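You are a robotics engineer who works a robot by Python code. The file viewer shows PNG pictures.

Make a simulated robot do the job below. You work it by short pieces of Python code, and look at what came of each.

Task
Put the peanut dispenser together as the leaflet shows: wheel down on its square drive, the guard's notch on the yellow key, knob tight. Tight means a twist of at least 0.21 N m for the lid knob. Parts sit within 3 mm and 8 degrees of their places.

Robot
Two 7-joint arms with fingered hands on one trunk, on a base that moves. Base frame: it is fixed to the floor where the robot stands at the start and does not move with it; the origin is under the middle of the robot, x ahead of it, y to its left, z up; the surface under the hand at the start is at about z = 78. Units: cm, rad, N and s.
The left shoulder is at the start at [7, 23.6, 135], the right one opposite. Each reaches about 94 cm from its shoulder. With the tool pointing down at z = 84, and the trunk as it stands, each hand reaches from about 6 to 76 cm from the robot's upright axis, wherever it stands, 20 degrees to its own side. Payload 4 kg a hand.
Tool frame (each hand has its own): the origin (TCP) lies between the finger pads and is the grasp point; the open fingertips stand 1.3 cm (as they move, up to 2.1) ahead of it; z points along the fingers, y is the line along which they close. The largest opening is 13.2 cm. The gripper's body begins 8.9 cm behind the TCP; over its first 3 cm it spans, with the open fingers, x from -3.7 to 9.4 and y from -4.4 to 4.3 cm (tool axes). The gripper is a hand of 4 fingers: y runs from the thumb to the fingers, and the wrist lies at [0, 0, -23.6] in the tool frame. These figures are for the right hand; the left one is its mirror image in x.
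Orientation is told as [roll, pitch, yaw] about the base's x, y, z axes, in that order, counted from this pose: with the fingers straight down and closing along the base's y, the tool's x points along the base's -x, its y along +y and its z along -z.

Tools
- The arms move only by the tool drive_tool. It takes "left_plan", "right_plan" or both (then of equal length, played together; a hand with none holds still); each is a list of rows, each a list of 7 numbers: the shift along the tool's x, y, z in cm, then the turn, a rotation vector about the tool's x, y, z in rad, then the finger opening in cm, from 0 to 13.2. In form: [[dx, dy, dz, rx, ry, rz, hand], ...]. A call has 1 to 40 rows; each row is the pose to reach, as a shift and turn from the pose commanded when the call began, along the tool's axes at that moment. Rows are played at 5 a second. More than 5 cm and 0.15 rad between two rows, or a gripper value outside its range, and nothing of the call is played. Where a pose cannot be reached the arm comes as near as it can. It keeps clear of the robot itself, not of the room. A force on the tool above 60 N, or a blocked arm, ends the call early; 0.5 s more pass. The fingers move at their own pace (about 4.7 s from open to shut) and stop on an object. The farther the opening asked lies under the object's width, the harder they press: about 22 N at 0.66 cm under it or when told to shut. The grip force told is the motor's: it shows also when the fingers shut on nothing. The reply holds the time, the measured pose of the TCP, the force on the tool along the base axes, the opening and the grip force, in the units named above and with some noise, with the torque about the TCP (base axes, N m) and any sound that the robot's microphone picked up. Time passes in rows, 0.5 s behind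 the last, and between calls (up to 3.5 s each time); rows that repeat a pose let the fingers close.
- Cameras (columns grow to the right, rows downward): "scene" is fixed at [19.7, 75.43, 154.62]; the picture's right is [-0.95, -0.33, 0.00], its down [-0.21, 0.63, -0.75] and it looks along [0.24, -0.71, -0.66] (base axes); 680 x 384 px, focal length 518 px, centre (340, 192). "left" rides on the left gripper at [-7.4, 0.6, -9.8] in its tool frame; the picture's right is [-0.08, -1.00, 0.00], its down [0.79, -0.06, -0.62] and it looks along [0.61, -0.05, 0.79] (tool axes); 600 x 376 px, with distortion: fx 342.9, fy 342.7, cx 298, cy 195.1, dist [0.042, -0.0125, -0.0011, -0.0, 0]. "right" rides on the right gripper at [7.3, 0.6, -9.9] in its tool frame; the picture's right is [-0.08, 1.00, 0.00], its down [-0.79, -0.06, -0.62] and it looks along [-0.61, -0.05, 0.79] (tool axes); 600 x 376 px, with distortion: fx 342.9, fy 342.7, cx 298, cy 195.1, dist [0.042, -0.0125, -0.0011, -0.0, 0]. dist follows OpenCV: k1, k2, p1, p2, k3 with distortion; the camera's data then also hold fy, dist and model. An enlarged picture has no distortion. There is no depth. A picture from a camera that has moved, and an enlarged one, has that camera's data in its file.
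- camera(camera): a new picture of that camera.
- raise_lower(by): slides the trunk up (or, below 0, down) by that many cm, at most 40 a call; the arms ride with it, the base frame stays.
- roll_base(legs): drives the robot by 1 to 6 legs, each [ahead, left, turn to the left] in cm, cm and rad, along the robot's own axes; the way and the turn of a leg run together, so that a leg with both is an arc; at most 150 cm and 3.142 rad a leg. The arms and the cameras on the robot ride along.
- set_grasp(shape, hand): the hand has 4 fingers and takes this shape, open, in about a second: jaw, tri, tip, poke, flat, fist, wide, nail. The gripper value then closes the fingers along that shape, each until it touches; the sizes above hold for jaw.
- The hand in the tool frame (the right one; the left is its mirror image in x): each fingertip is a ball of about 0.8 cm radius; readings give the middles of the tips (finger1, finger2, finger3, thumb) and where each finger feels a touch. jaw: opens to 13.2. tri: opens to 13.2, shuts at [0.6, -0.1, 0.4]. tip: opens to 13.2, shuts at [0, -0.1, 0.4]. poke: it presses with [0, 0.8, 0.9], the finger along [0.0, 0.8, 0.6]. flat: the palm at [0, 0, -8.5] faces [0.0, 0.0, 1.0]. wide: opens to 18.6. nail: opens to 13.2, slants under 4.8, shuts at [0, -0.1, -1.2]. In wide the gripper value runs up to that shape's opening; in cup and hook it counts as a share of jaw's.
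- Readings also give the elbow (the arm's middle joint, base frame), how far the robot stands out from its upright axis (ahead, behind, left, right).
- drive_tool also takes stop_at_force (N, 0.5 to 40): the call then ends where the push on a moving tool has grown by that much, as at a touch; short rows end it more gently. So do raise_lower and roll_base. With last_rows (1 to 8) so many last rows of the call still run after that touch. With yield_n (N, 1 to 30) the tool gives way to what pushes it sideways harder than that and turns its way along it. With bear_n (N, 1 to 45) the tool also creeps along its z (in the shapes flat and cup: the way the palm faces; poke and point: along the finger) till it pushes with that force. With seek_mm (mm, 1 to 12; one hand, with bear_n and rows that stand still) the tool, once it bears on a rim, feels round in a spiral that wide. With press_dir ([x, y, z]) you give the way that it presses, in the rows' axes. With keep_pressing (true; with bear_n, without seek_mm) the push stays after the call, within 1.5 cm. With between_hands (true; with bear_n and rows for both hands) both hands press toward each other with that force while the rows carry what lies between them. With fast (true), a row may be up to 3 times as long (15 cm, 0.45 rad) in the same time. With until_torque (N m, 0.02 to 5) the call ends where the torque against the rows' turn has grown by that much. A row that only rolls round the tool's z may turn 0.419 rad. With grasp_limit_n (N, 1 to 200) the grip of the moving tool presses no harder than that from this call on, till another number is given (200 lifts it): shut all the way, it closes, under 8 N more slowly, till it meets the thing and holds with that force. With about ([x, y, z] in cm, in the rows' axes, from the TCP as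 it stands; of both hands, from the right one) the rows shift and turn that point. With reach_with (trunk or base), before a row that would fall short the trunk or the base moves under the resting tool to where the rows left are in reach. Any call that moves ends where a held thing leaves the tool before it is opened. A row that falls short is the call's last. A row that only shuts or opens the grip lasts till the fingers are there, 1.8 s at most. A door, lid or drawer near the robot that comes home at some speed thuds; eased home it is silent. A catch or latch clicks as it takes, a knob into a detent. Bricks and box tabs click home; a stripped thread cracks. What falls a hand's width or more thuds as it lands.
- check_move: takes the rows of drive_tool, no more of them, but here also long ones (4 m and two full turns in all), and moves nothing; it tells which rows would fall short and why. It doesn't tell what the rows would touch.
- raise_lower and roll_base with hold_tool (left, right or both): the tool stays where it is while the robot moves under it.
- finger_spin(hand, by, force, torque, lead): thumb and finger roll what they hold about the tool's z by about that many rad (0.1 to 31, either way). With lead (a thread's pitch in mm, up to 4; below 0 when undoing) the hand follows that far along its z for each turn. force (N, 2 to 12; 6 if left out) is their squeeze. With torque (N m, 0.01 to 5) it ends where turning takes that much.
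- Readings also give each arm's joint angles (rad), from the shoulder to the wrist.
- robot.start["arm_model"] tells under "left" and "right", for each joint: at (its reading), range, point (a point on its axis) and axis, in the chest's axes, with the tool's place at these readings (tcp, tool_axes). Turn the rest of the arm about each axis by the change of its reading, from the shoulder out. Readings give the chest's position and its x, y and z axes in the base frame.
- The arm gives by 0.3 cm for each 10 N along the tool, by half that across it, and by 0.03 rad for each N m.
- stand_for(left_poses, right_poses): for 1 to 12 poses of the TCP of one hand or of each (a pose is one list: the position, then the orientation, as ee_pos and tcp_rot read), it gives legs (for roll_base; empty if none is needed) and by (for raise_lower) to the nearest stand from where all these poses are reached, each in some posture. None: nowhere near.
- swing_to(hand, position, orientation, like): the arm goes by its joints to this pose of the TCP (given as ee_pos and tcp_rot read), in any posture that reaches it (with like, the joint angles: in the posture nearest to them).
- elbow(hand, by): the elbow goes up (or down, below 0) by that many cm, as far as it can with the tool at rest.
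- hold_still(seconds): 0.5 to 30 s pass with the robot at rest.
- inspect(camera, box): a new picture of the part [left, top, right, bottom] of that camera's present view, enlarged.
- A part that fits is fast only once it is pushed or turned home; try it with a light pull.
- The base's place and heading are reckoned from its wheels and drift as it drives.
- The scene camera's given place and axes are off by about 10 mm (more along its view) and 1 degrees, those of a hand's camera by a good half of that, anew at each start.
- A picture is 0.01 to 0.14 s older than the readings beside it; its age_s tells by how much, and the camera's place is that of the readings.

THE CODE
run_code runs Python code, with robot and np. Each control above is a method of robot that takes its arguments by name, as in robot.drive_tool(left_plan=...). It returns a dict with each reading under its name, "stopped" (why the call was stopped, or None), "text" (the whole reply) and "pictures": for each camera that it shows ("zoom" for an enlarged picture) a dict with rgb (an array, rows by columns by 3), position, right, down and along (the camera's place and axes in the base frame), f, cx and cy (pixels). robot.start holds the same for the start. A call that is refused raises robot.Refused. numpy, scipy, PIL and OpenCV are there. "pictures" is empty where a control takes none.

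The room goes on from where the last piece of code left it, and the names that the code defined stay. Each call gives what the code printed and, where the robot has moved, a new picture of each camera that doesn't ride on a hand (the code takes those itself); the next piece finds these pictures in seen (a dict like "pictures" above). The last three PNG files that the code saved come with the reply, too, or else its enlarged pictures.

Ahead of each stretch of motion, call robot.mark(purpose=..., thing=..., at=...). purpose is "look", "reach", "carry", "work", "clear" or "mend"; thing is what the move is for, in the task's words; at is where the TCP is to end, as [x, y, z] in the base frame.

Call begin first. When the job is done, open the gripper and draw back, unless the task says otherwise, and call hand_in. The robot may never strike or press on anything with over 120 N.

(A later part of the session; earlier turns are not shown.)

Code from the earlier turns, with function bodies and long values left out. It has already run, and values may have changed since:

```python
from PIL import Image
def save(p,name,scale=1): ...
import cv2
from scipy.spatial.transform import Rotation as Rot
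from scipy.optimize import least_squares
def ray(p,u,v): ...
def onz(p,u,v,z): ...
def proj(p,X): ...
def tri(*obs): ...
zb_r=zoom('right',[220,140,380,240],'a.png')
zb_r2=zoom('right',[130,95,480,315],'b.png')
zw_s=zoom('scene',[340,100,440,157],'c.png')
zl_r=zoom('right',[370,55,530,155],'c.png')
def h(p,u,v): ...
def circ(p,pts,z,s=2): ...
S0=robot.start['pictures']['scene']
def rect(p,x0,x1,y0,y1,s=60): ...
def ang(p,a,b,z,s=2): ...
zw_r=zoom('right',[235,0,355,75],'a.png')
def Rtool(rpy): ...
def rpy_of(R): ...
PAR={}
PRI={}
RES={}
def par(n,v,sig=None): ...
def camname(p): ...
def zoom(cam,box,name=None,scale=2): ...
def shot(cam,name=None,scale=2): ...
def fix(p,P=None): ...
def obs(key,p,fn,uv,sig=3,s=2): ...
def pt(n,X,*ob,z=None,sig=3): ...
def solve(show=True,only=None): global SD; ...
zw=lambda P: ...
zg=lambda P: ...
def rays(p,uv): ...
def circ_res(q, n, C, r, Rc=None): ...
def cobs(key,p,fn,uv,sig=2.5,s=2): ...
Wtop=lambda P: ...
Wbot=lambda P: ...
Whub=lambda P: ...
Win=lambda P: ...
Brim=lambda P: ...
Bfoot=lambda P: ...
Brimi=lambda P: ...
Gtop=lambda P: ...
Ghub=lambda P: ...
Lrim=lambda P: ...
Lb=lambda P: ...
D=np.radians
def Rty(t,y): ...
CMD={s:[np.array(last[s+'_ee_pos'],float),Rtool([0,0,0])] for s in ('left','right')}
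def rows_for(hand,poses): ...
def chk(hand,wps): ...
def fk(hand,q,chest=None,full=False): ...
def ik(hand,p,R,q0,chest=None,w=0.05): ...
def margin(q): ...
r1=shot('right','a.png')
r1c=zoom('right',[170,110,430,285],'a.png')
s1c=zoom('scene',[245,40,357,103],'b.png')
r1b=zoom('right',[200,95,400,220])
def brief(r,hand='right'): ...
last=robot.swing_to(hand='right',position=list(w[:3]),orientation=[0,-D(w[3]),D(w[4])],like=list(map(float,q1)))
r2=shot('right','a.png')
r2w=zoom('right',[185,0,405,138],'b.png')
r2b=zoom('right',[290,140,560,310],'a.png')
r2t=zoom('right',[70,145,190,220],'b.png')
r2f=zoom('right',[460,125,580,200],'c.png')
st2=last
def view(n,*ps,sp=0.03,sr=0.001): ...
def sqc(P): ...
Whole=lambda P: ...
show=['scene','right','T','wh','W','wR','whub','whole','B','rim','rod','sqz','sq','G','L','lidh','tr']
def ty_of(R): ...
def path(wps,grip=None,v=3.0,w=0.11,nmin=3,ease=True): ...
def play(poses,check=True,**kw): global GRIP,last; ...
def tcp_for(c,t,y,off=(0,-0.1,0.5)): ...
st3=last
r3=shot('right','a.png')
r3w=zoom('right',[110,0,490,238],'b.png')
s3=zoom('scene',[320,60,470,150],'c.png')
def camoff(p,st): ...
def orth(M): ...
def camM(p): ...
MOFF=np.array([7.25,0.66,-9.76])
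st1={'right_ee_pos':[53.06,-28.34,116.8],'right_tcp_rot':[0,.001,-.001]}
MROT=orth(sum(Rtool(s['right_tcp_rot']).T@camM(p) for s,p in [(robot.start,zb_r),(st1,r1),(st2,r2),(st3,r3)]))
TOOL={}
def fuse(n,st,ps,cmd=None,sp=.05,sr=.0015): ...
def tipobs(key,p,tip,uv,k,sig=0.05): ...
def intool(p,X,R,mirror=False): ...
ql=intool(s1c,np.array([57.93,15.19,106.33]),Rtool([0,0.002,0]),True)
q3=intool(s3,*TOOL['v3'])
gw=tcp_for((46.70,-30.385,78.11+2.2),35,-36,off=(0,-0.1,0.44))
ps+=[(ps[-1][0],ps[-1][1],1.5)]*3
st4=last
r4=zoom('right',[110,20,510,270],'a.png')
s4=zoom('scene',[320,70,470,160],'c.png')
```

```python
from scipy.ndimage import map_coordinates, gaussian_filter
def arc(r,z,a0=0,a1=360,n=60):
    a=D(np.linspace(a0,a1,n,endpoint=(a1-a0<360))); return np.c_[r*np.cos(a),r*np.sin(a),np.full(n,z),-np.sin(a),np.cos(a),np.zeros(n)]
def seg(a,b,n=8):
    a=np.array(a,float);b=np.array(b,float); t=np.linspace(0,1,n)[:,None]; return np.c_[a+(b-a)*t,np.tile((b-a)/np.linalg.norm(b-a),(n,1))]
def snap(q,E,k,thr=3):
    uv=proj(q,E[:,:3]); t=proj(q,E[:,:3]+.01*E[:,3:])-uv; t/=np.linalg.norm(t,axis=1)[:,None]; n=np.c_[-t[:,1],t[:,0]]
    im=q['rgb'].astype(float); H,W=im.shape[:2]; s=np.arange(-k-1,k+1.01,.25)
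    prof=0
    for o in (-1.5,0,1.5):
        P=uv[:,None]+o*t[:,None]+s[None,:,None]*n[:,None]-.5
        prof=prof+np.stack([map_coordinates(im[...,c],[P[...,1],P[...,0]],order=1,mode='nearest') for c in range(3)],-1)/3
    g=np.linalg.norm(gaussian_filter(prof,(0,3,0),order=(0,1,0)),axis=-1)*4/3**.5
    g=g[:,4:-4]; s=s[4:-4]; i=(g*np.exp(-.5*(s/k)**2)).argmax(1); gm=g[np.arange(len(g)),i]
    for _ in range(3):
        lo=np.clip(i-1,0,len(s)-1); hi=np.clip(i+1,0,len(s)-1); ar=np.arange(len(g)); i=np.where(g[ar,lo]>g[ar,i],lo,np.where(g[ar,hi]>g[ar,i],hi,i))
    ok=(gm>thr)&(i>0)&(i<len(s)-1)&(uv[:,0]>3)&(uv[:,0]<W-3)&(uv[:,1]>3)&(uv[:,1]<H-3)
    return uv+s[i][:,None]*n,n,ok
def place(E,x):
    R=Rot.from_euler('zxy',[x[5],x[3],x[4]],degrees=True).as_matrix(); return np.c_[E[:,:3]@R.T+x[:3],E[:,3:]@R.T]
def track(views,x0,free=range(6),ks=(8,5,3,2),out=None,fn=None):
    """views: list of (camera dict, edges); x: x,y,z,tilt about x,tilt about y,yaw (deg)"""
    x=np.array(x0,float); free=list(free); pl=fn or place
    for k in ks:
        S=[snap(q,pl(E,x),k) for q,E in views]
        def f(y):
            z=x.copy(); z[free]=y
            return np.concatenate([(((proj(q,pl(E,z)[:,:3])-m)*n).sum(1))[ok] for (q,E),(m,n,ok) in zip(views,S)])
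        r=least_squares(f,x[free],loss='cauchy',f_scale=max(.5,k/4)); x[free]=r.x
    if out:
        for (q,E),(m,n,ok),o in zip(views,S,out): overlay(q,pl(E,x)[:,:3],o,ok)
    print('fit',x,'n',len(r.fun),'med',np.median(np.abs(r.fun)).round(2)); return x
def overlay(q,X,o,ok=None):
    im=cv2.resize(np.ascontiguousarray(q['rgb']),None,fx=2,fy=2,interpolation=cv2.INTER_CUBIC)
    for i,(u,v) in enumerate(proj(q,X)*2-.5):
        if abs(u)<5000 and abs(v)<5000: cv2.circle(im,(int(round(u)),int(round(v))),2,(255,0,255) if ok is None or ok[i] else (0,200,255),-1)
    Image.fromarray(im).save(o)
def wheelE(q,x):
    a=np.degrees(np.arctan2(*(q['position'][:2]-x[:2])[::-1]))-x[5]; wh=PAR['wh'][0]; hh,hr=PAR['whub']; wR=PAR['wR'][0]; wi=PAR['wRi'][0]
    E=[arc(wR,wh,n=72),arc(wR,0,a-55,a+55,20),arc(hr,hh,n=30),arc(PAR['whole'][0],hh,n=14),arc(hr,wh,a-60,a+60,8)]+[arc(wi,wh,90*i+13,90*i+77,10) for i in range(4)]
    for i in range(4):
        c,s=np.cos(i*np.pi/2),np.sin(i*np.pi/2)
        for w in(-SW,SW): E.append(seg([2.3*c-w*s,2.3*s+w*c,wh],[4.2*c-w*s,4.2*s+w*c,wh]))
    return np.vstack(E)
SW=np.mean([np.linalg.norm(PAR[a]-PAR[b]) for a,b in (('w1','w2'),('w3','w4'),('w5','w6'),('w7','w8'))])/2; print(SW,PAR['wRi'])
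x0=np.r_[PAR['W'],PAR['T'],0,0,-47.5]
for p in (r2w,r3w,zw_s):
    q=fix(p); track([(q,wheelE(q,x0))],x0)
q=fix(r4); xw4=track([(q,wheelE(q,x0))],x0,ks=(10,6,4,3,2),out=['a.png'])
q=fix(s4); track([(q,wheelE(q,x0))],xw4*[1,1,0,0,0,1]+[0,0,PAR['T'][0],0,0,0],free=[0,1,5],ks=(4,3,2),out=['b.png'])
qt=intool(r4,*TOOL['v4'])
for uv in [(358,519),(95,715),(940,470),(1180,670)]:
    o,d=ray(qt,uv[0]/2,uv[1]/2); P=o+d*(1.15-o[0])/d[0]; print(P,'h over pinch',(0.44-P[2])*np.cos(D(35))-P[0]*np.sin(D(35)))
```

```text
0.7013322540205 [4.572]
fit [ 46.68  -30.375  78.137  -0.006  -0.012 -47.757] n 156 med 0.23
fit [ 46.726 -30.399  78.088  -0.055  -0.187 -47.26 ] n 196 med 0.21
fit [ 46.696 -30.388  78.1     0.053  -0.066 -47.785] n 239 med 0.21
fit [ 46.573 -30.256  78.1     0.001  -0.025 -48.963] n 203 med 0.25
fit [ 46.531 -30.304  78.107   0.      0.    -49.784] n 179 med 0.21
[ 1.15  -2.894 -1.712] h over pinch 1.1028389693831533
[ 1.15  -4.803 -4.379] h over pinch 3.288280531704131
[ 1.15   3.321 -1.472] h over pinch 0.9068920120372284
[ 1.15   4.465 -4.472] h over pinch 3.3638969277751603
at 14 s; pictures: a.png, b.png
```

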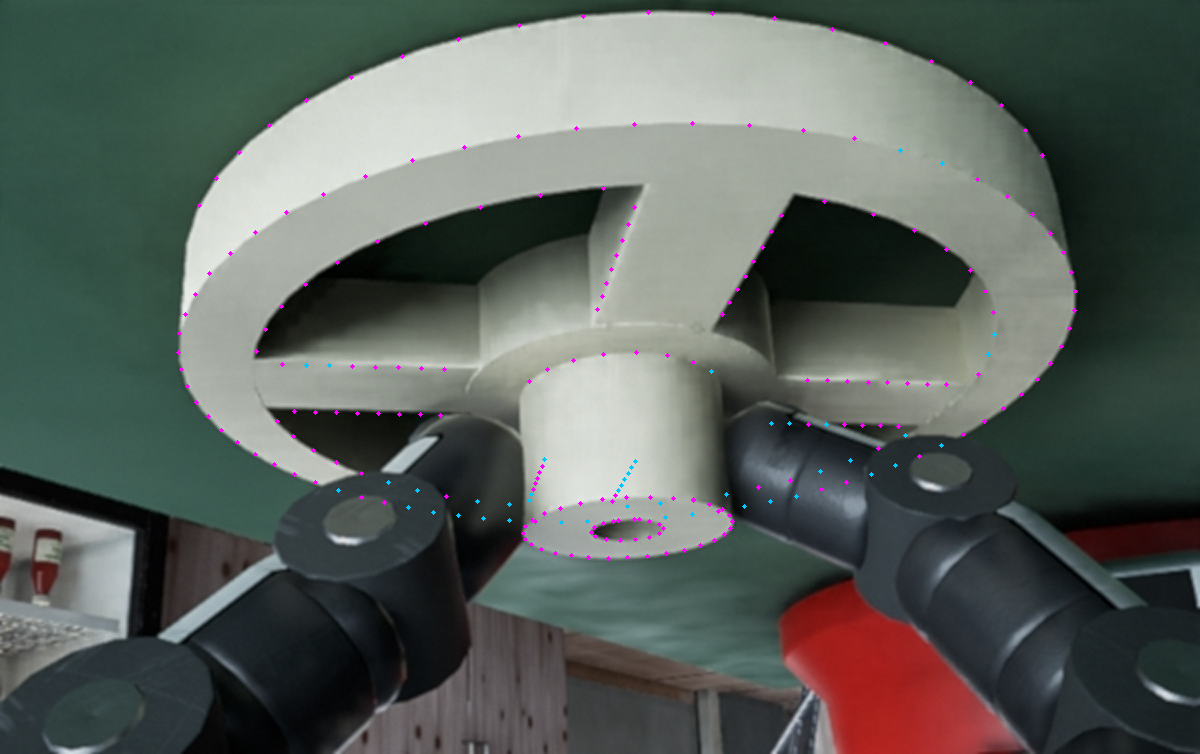

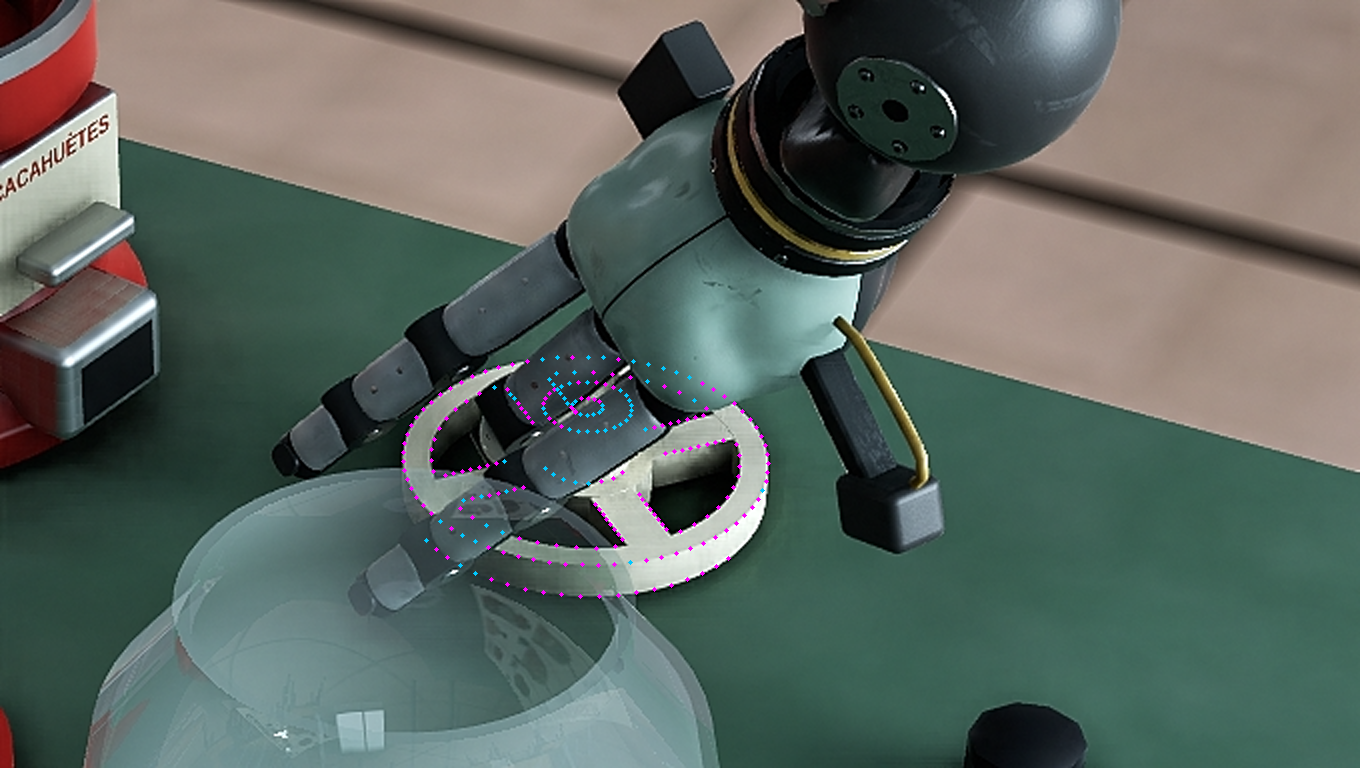

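```python
X4,R4=TOOL['v4']; offW=R4.T@(xw4[:3]-X4); print(offW)
hv=tcp_for((69.82,-31.14,108.2),35,-4,off=offW); print(hv)
robot.mark(purpose='carry',thing='wheel',at=[hv[0],hv[1],90.7])
c=CMD['right'][0]
play(path([(c[0]+.3,c[1],c[2]+4,35,-36),(52,-30.4,98,35,-24),(60,-30.8,110.8,35,-11),(66,-31,111.5,35,-6),hv],v=2.6))
```

```text
[ 1.336 -0.018  2.083]
(np.float64(69.72151227728924), np.float64(-31.115351657947663), np.float64(110.6723903188768), 35, -4)
t 16.6 stop stopped in row 10 (right hand): the held thing left the tool; the commanded pose is now the measured one pos [52.94, -30.54, 100.36] rot [  0.   -34.95 -22.  ] F [0.1, -0.2, 0.1] Tq [-0.01, 0.0, 0.0] open 1.22 grip 0.1
  tips [[2.32, 9.81, -0.9], [0.0, 1.37, 0.47], [-2.3, 10.21, -1.2], [0.02, -1.62, 0.42]] q [1.82, 0.916, -2.183, 2.353, -1.299, -0.775, 1.801]
  extra {"right joints allow a turn about the tool's z of": [1.222, -4.887], 'heard': 'thud', 'stopped in row 10 (right hand)': 'the held thing left the tool; the commanded pose is now the measured one'}
  cmd [ 52.94 -30.54 100.36] pics []
at 17 s; pictures: scene
```

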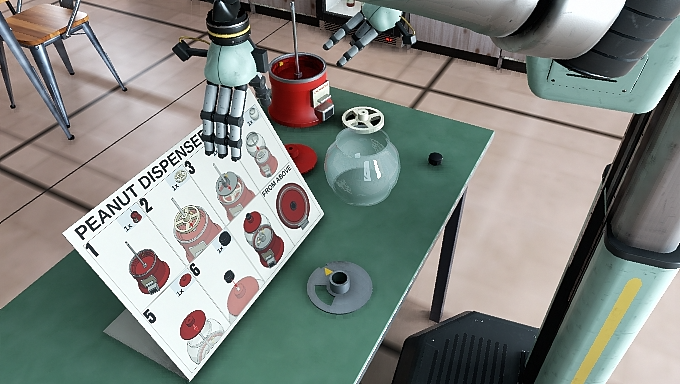

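```python
st5=last
r5=zoom('right',[90,0,530,275],'c.png'); s5=zoom('scene',[240,0,353,64])
print(fuse('v5',st5,[r5],CMD['right'][0]))
X5,R5=TOOL['v5']; x0=np.r_[X5+R5@offW,0,0,-17.5]
q=fix(r5); xw5=track([(q,wheelE(q,x0))],x0,ks=(14,10,6,4,3,2),out=['a.png'])
overlay(fix(s5),place(wheelE(fix(s5),xw5),xw5)[:,:3],'b.png')
```

```text
(array([ 52.912, -30.564, 100.31 ]), array([ 34.958, -22.037,   0.023]))
fit [ 52.998 -30.852  97.867   2.327  -3.669 -16.462] n 95 med 0.81
at 17 s; pictures: c.png, a.png, b.png
```

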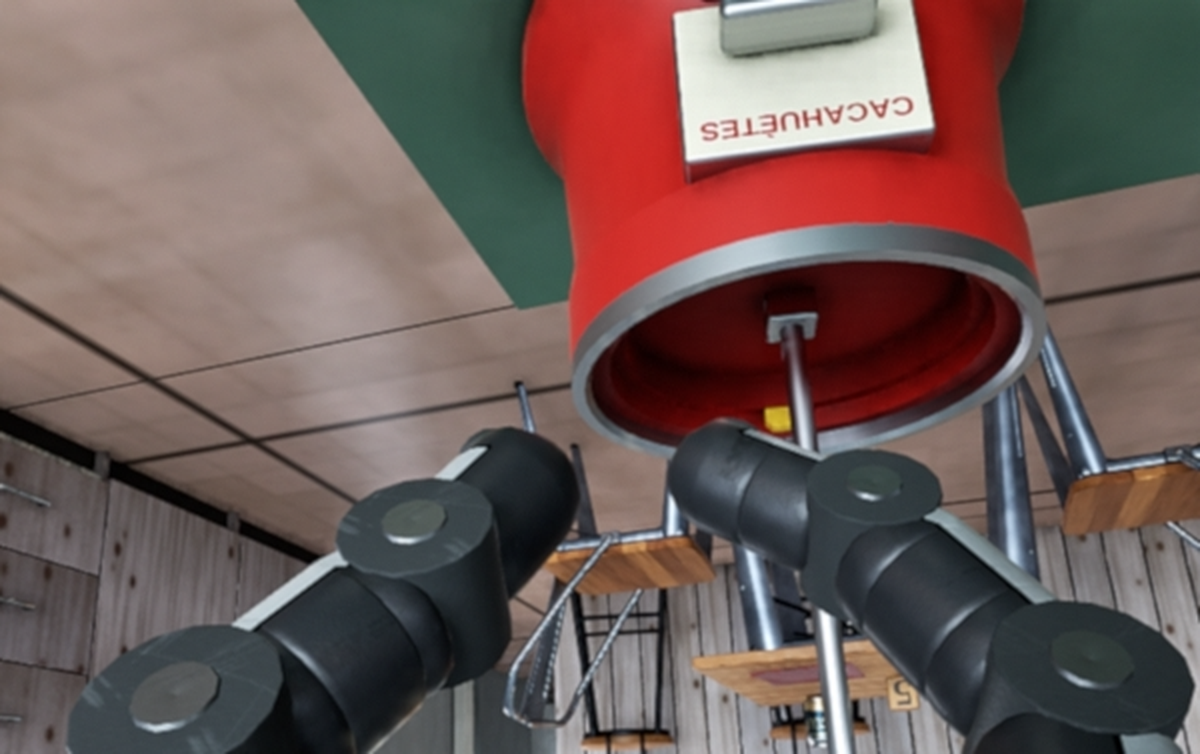

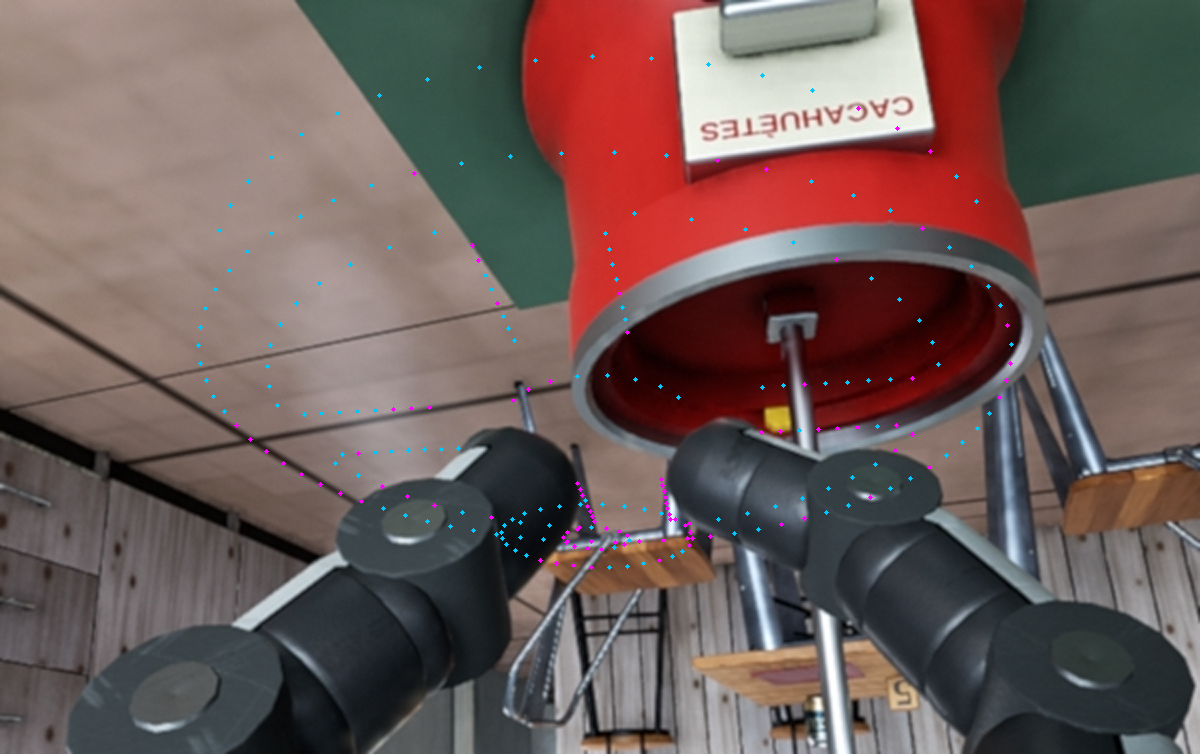

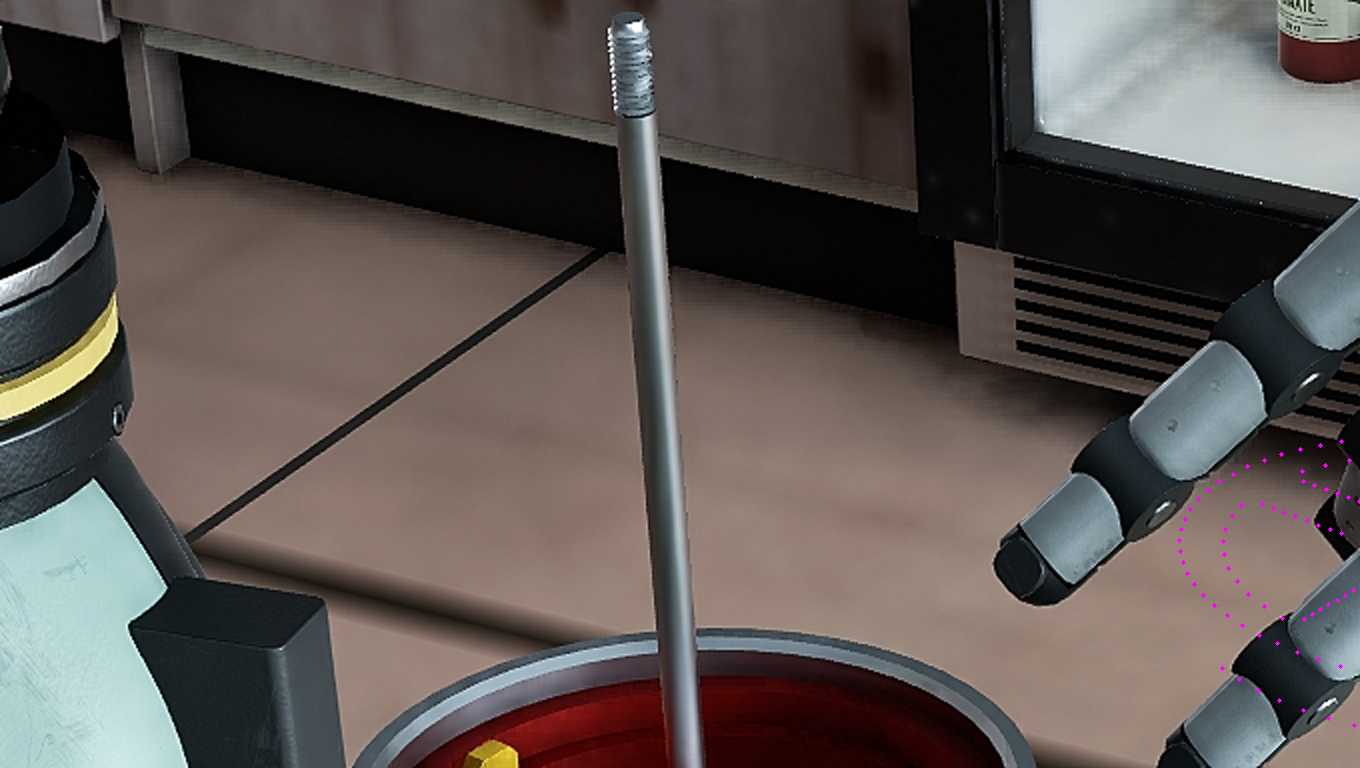

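```python
s6=zoom('scene',[300,85,413,149],'c.png'); q=fix(s6)
print(onz(fix(S0),363,114,78.1+2.9))
s6b=zoom('scene',[245,40,357,103],'b.png')
print(np.abs(s6b['rgb'].astype(int)-s1c['rgb']).mean(), cv2.phaseCorrelate(s6b['rgb'][60:,200:540].mean(2),s1c['rgb'][60:,200:540].mean(2)))
```

```text
[ 52.096 -30.247  81.   ]
4.530683210784313 ((-0.016270359666179957, -0.0037397269721566317), 0.962207094106844)
at 17 s; pictures: c.png, b.png
```

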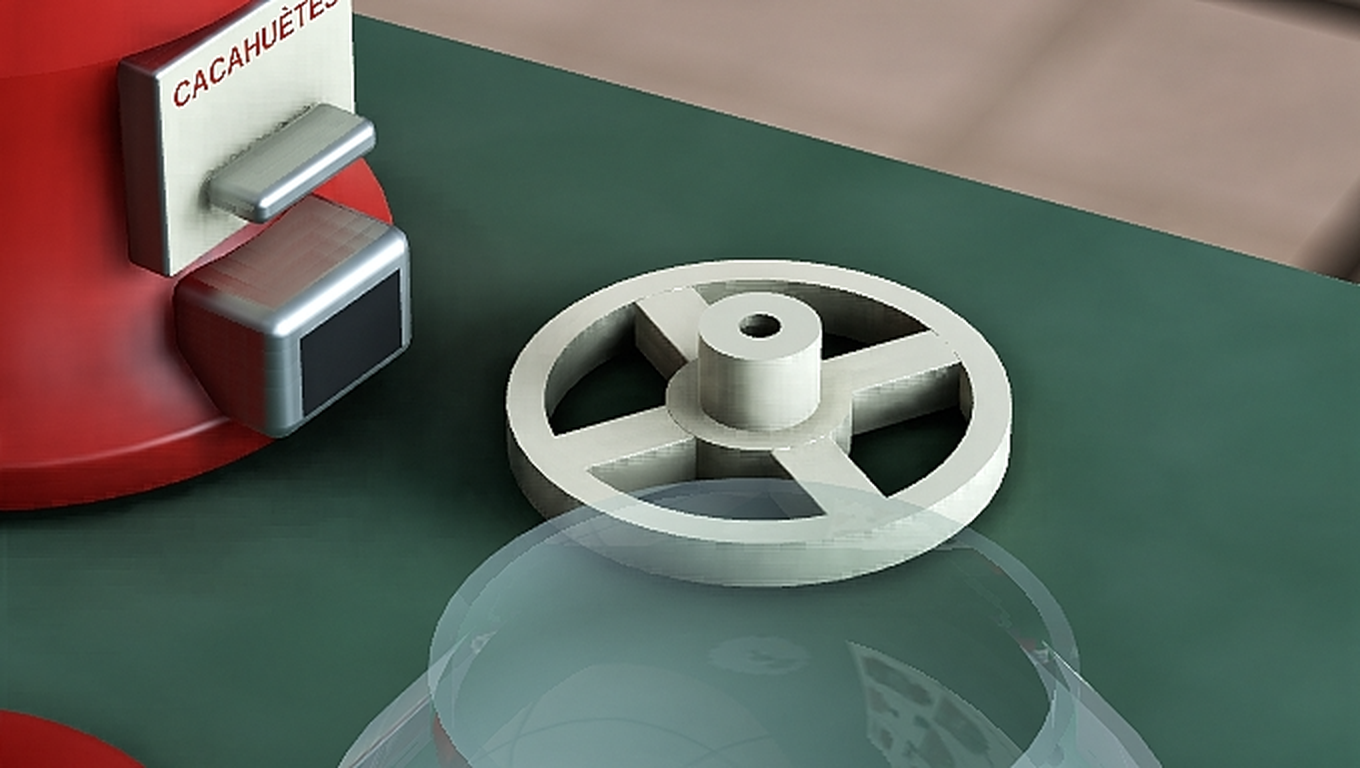

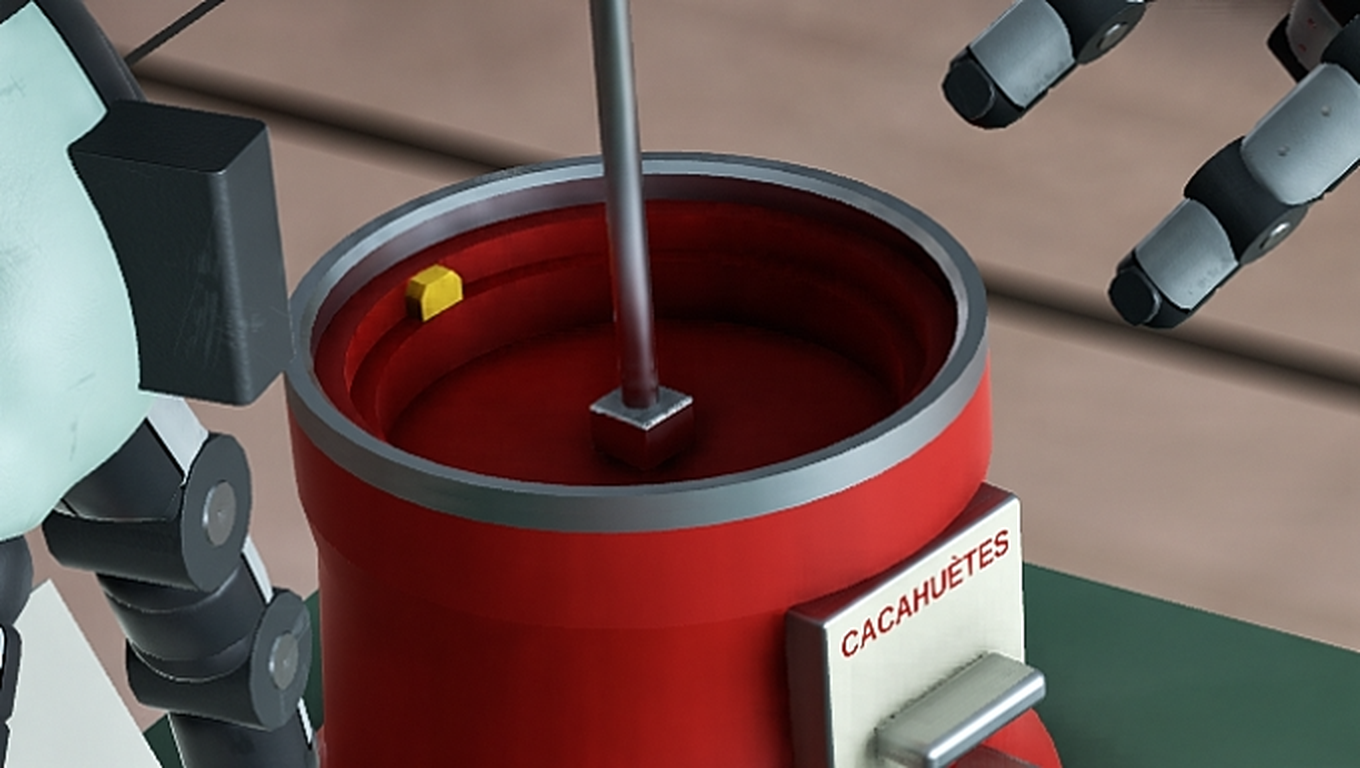

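```python
pt('p1',None,(r5,933,130)); pt('p2',None,(r5,686,164)); pt('tc',None,(r5,517,309),z=lambda P:P['T']); pt('rod',None,(s5,628,18))
obs('sq5',r5,sqc,[(814,338),(817,314),(768,318),(767,343)]); cobs('rim',r5,Brim,[(571,390),(1046,318),(880,253),(900,438)])
solve(['right','T','B','rod','sqz','rim'])
q=fix(s6); c=onz(q,760/2,325/2,PAR['T'][0]+PAR['whub'][0]); x0=np.r_[c[:2],PAR['T'],0,0,-47.5]
xw6=track([(q,wheelE(q,x0))],x0,free=[0,1,5])
gw=tcp_for((xw6[0],xw6[1],PAR['T'][0]+2.15),35,-30,off=(0,-0.1,0.44)); print(gw)
robot.mark(purpose='mend',thing='wheel',at=list(gw[:3]))
play(path([(gw[0]-.3,gw[1]+.15,gw[2]+5,35,-30),gw],grip=4.2,v=2.6))
```

```text
right [-0.637  0.148 -0.937  0.002 -0.018 -0.001] +- [0.06  0.043 0.052 0.002 0.003 0.002]
T [78.134] +- [0.091]
B [ 69.791 -31.16 ] +- [0.101 0.077]
rod [ 69.786 -31.17  107.359] +- [0.102 0.077 0.078]
sqz [89.102] +- [0.081]
rim [91.087  7.267] +- [0.074 0.026]
cost 29.797627573535916 379 big: []
fit [ 52.306 -31.041  78.134   0.      0.    -45.164] n 240 med 0.23
(np.float64(52.13748134694382), np.float64(-30.82802457276177), np.float64(80.64443030516415), 35, -30)
t 19.0 stop None pos [52.14, -30.8, 80.64] rot [ -0.17 -35.01 -29.91] F [1.4, -0.1, 1.5] Tq [0.05, -0.04, -0.02] open 4.18 grip 0.0
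  tips [[2.32, 10.19, -1.17], [-0.05, 2.79, 0.49], [-2.29, 10.35, -1.18], [0.01, -3.09, 0.42]] q [1.279, 0.787, -2.187, 1.916, -0.794, -1.063, 1.517]
  extra {'right_touch': [None, [0.55, 2.85, 1.36], None, None], "right joints allow a turn about the tool's z of": [4.887, -4.887]}
  cmd [ 52.137 -30.828  80.644] pics []
at 19 s; pictures: scene
```

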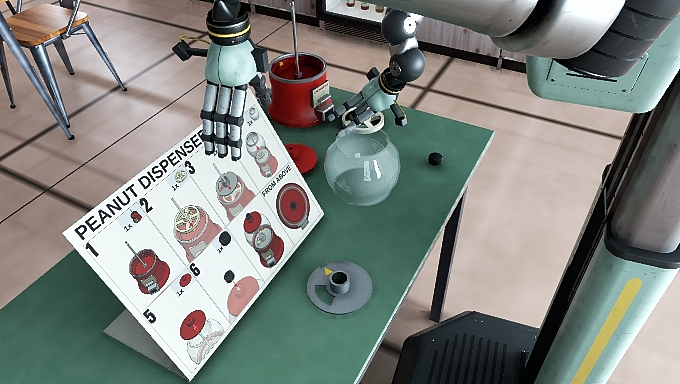

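```python
NV=[10]
def look(box=(110,20,510,270),name=None,cmd=True):
    p=zoom('right',list(box),name); NV[0]+=1; n='v%d'%NV[0]
    print('tool',fuse(n,last,[p],CMD['right'][0] if cmd else None)); return p
r7=look(); q=fix(r7); xw7=track([(q,wheelE(q,xw6))],xw6,ks=(12,8,5,3,2),out=['a.png'])
X,R=TOOL[r7['view']]; pc=X+R@[0,-.1,.44]; print('pinch centre',pc,'wheel - pinch (fwd,left)',Rot.from_euler('z',30,degrees=True).apply(xw7[:3]-pc))
```

```text
tool (array([ 52.146, -30.776,  80.639]), array([ 35.052, -29.892,  -0.085]))
fit [ 52.362 -30.943  78.113   0.192  -0.218 -44.262] n 211 med 0.25
pinch centre [ 52.315 -30.989  80.279] wheel - pinch (fwd,left) [ 0.018  0.063 -2.167]
at 19 s; pictures: a.png
```

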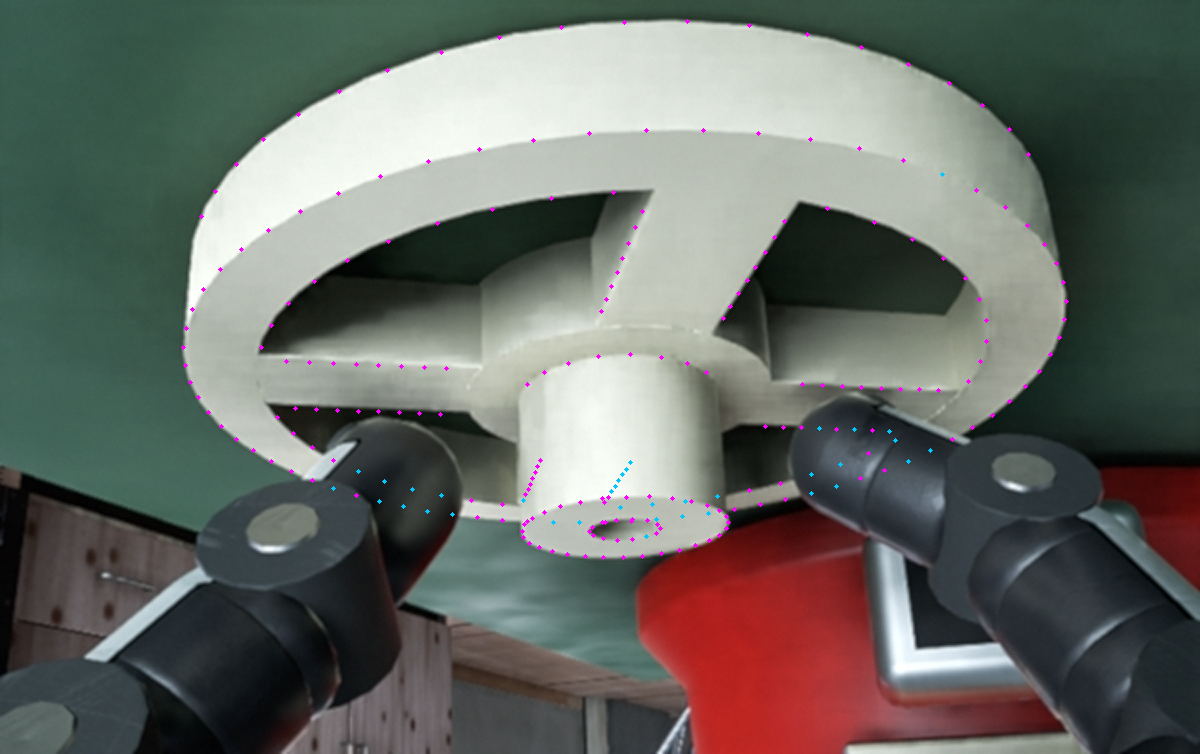

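```python
c=CMD['right'][0]+[0,0,0.12]; R=CMD['right'][1]
play([(c,R,1.5)]*8,grasp_limit_n=5)
r8=look(); q=fix(r8); xw8=track([(q,wheelE(q,xw7))],xw7,ks=(12,8,5,3,2),out=['a.png'])
def rel(p,x,yaw):
    X,R=TOOL[p['view']]; pc=X+R@[0,-.1,.44]; print('part - pinch (fwd,left,up)',Rot.from_euler('z',-yaw,degrees=True).apply(x[:3]-pc),'yaw rel',x[5]-ty_of(R)[1])
rel(r8,xw8,-30)
```

```text
t 20.7 stop None pos [52.12, -30.59, 80.6] rot [  0.06 -34.89 -29.91] F [0.2, -0.7, 0.9] Tq [0.0, 0.0, -0.03] open 2.45 grip 3.2
  tips [[2.33, 9.13, -0.43], [0.0, 1.79, 0.48], [-2.36, 8.88, -0.06], [0.04, -2.1, 0.28]] q [1.279, 0.787, -2.187, 1.918, -0.796, -1.061, 1.518]
  extra {'left_mean force': [0.08, -0.05, -0.16], 'right_mean force': [0.17, -0.04, -0.01], 'right_touch': [None, [0.05, 1.19, 0.5], None, [0.05, -1.39, 0.42]], "right joints allow a turn about the tool's z of": [4.887, -4.887]}
  cmd [ 52.137 -30.828  80.764] pics []
tool (array([ 52.062, -30.679,  80.629]), array([ 34.894, -29.855,  -0.007]))
fit [ 52.248 -30.843  78.128   0.097  -0.104 -45.84 ] n 206 med 0.26
part - pinch (fwd,left,up) [-0.009  0.05  -2.14 ] yaw rel -15.985421344755625
at 21 s; pictures: scene, a.png
```

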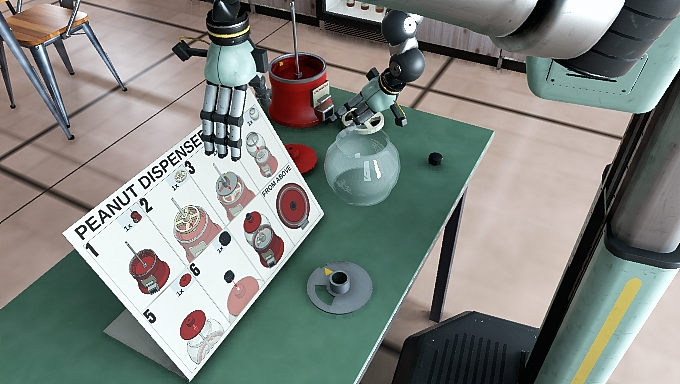

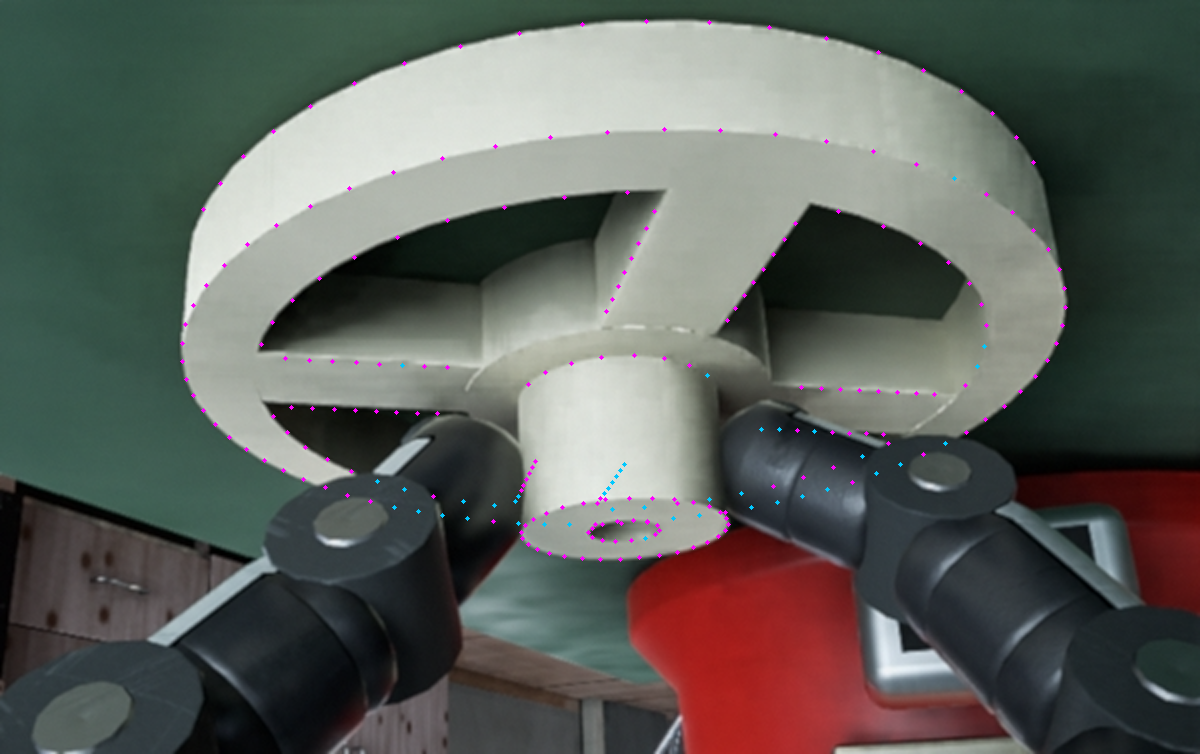

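```python
last=robot.hold_still(seconds=2); brief(last)
r9=look(); q=fix(r9); xw9=track([(q,wheelE(q,xw8))],xw8,ks=(12,8,5,3,2),out=['a.png']); rel(r9,xw9,-30)
s9=zoom('scene',[300,70,450,160],'b.png')
```

```text
t 22.7 stop None pos [52.13, -30.59, 80.6] rot [  0.06 -34.89 -29.91] F [-0.1, 0.7, -0.6] Tq [0.01, 0.01, -0.02] open 2.45 grip 2.6
  tips [[2.29, 9.06, -0.27], [0.0, 1.79, 0.48], [-2.3, 9.2, -0.41], [0.04, -2.1, 0.28]] q [1.279, 0.787, -2.187, 1.918, -0.796, -1.061, 1.518]
  extra {'left_mean force': [0.05, -0.07, 0.04], 'right_mean force': [-0.13, -0.03, -0.05], 'right_touch': [None, [-0.04, 1.25, 0.54], None, [-0.02, -1.4, 0.4]]}
tool (array([ 52.069, -30.679,  80.629]), array([ 34.895, -29.86 ,  -0.002]))
fit [ 52.255 -30.842  78.125   0.09   -0.106 -45.819] n 205 med 0.24
part - pinch (fwd,left,up) [-0.009  0.051 -2.143] yaw rel -15.958987978420598
at 23 s; pictures: scene, a.png, b.png
```

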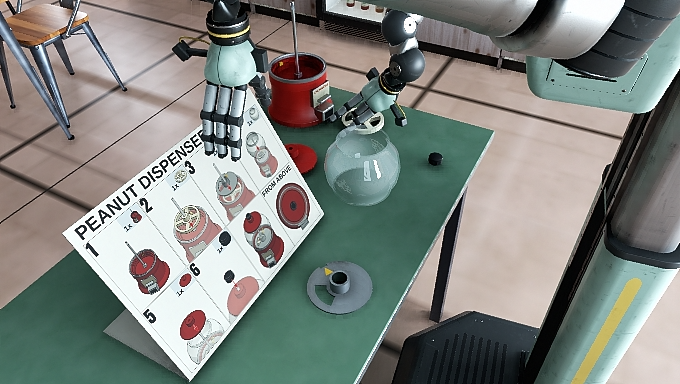

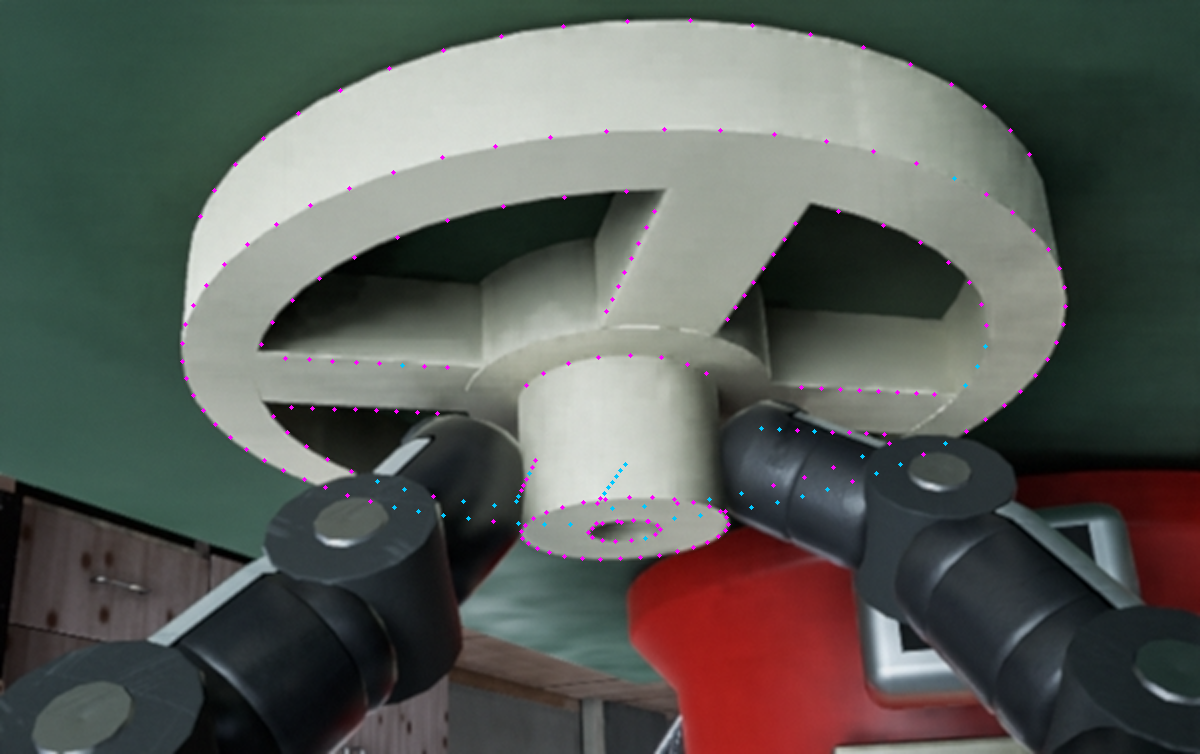

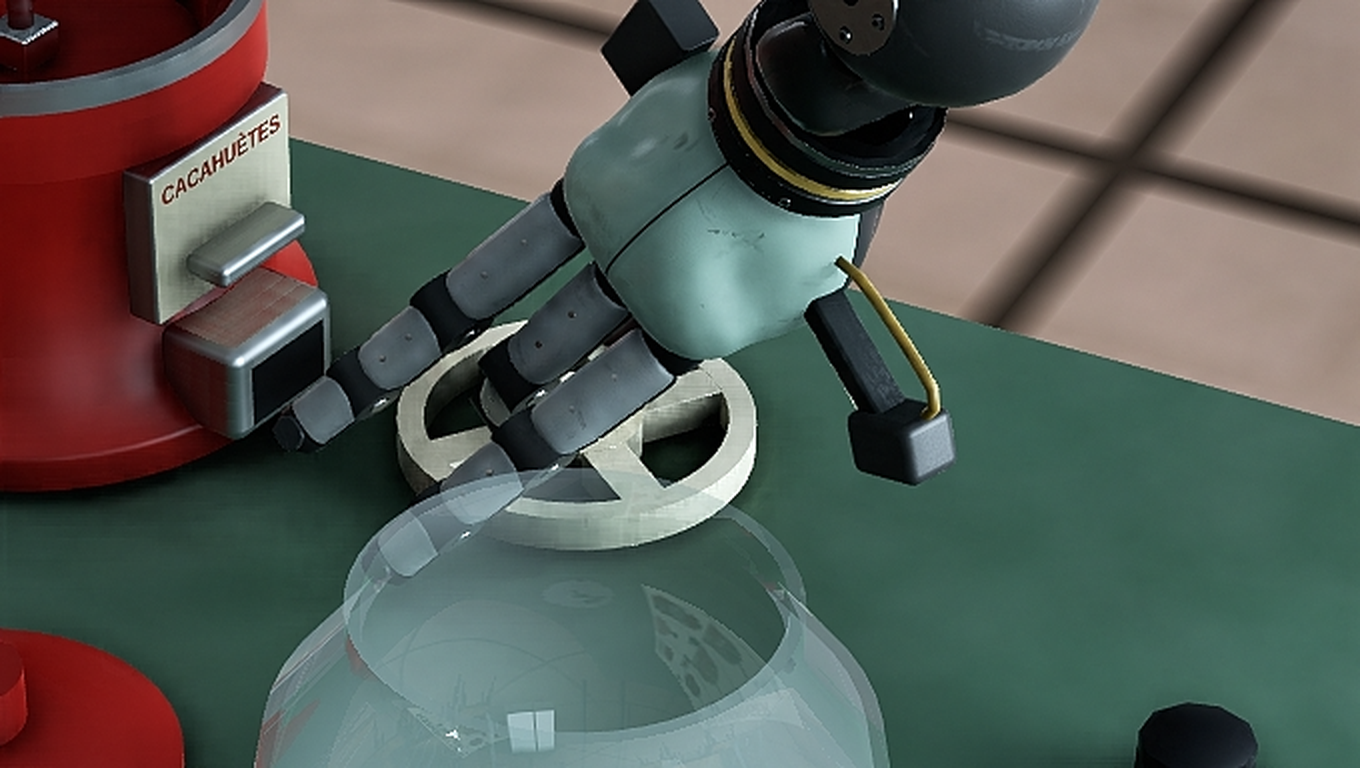

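```python
robot.mark(purpose='carry',thing='wheel',at=[69.7,-31.1,90.7])
c=CMD['right'][0]
play(path([(c[0],c[1],c[2]+2,35,-30)],v=0.8))
r10=look(); q=fix(r10); x0=xw9+[0,0,2,0,0,0]; xw10=track([(q,wheelE(q,x0))],x0,ks=(14,12,8,5,3,2),out=['a.png']); rel(r10,xw10,-30)
```

```text
t 24.2 stop None pos [52.19, -30.96, 82.73] rot [  0.06 -34.84 -29.91] F [0.8, 0.1, -1.4] Tq [0.02, -0.05, -0.03] open 2.42 grip 4.5
  tips [[2.26, 8.91, -0.17], [0.0, 1.79, 0.48], [-2.31, 9.01, -0.28], [0.04, -2.1, 0.28]] q [1.299, 0.822, -2.143, 1.967, -0.885, -1.061, 1.555]
  extra {'right_touch': [None, [-0.02, 1.23, 0.46], None, [-0.01, -1.26, 0.29]], "right joints allow a turn about the tool's z of": [4.887, -4.887]}
  cmd [ 52.137 -30.828  82.764] pics []
tool (array([ 52.139, -30.883,  82.706]), array([ 34.886, -29.924,   0.061]))
fit [ 52.289 -31.055  80.189   0.016   0.776 -45.807] n 201 med 0.27
part - pinch (fwd,left,up) [-0.035  0.026 -2.156] yaw rel -15.883181701345883
at 24 s; pictures: scene, a.png
```

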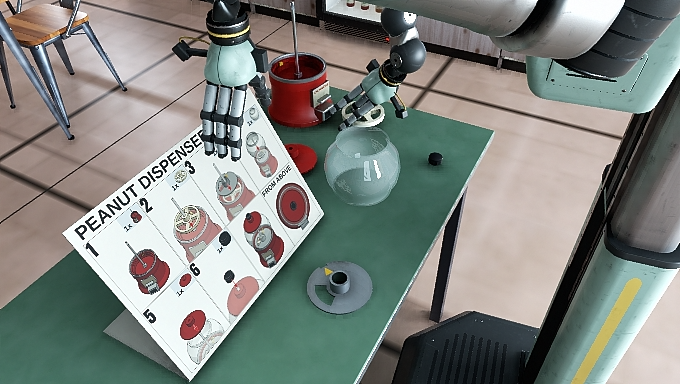

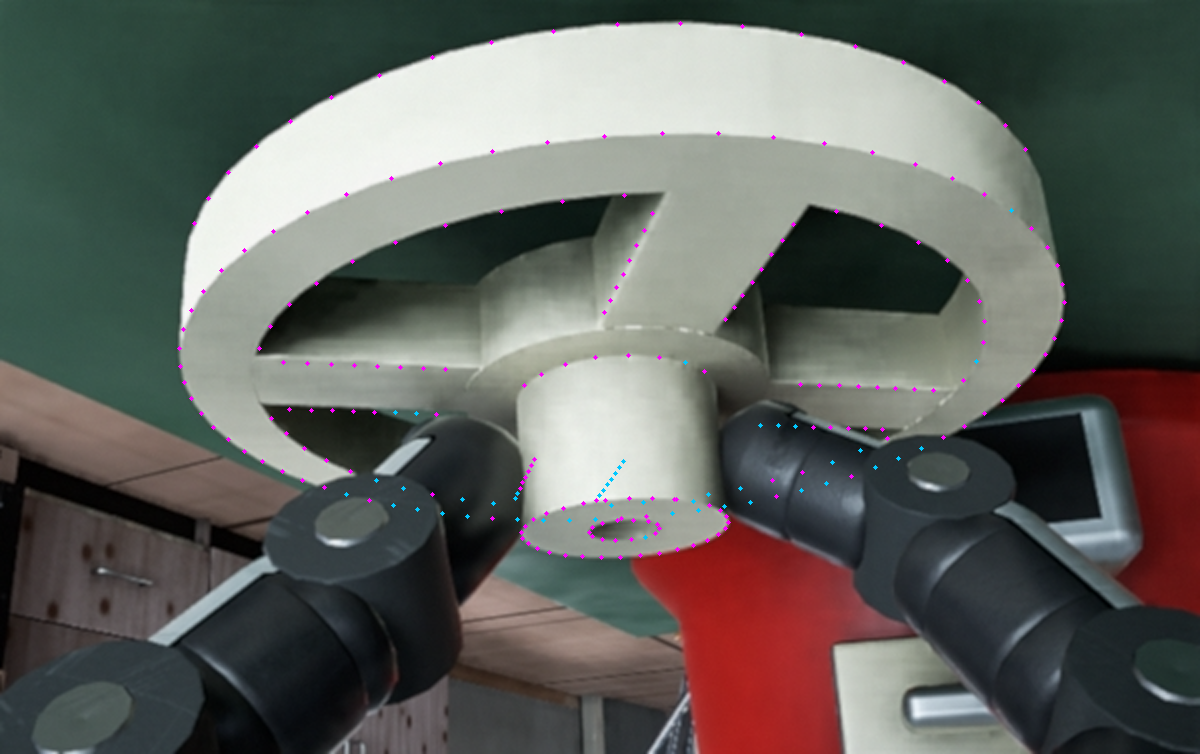

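```python
last=robot.hold_still(seconds=1.5); brief(last)
r11=look(); q=fix(r11); xw11=track([(q,wheelE(q,xw10))],xw10,ks=(14,12,8,5,3,2)); rel(r11,xw11,-30)
```

```text
t 25.7 stop None pos [52.18, -30.96, 82.7] rot [  0.06 -34.84 -29.91] F [0.4, 0.4, -0.8] Tq [-0.01, 0.01, 0.0] open 2.32 grip 5.1
  tips [[2.3, 8.27, 0.13], [0.0, 1.79, 0.48], [-2.32, 8.73, -0.03], [0.04, -2.1, 0.28]] q [1.299, 0.82, -2.143, 1.967, -0.885, -1.061, 1.557]
  extra {'left_mean force': [0.16, -0.14, -0.13], 'right_mean force': [-0.15, -0.03, -0.46], 'right_touch': [None, [-0.01, 1.19, 0.46], None, [0.03, -1.23, 0.42]]}
tool (array([ 52.131, -30.884,  82.687]), array([ 34.888, -29.922,   0.049]))
fit [ 52.281 -31.024  80.161   0.403   1.033 -45.756] n 200 med 0.26
part - pinch (fwd,left,up) [-0.052  0.052 -2.166] yaw rel -15.833345646945425
at 26 s; pictures: scene, 084_zoom.png
```

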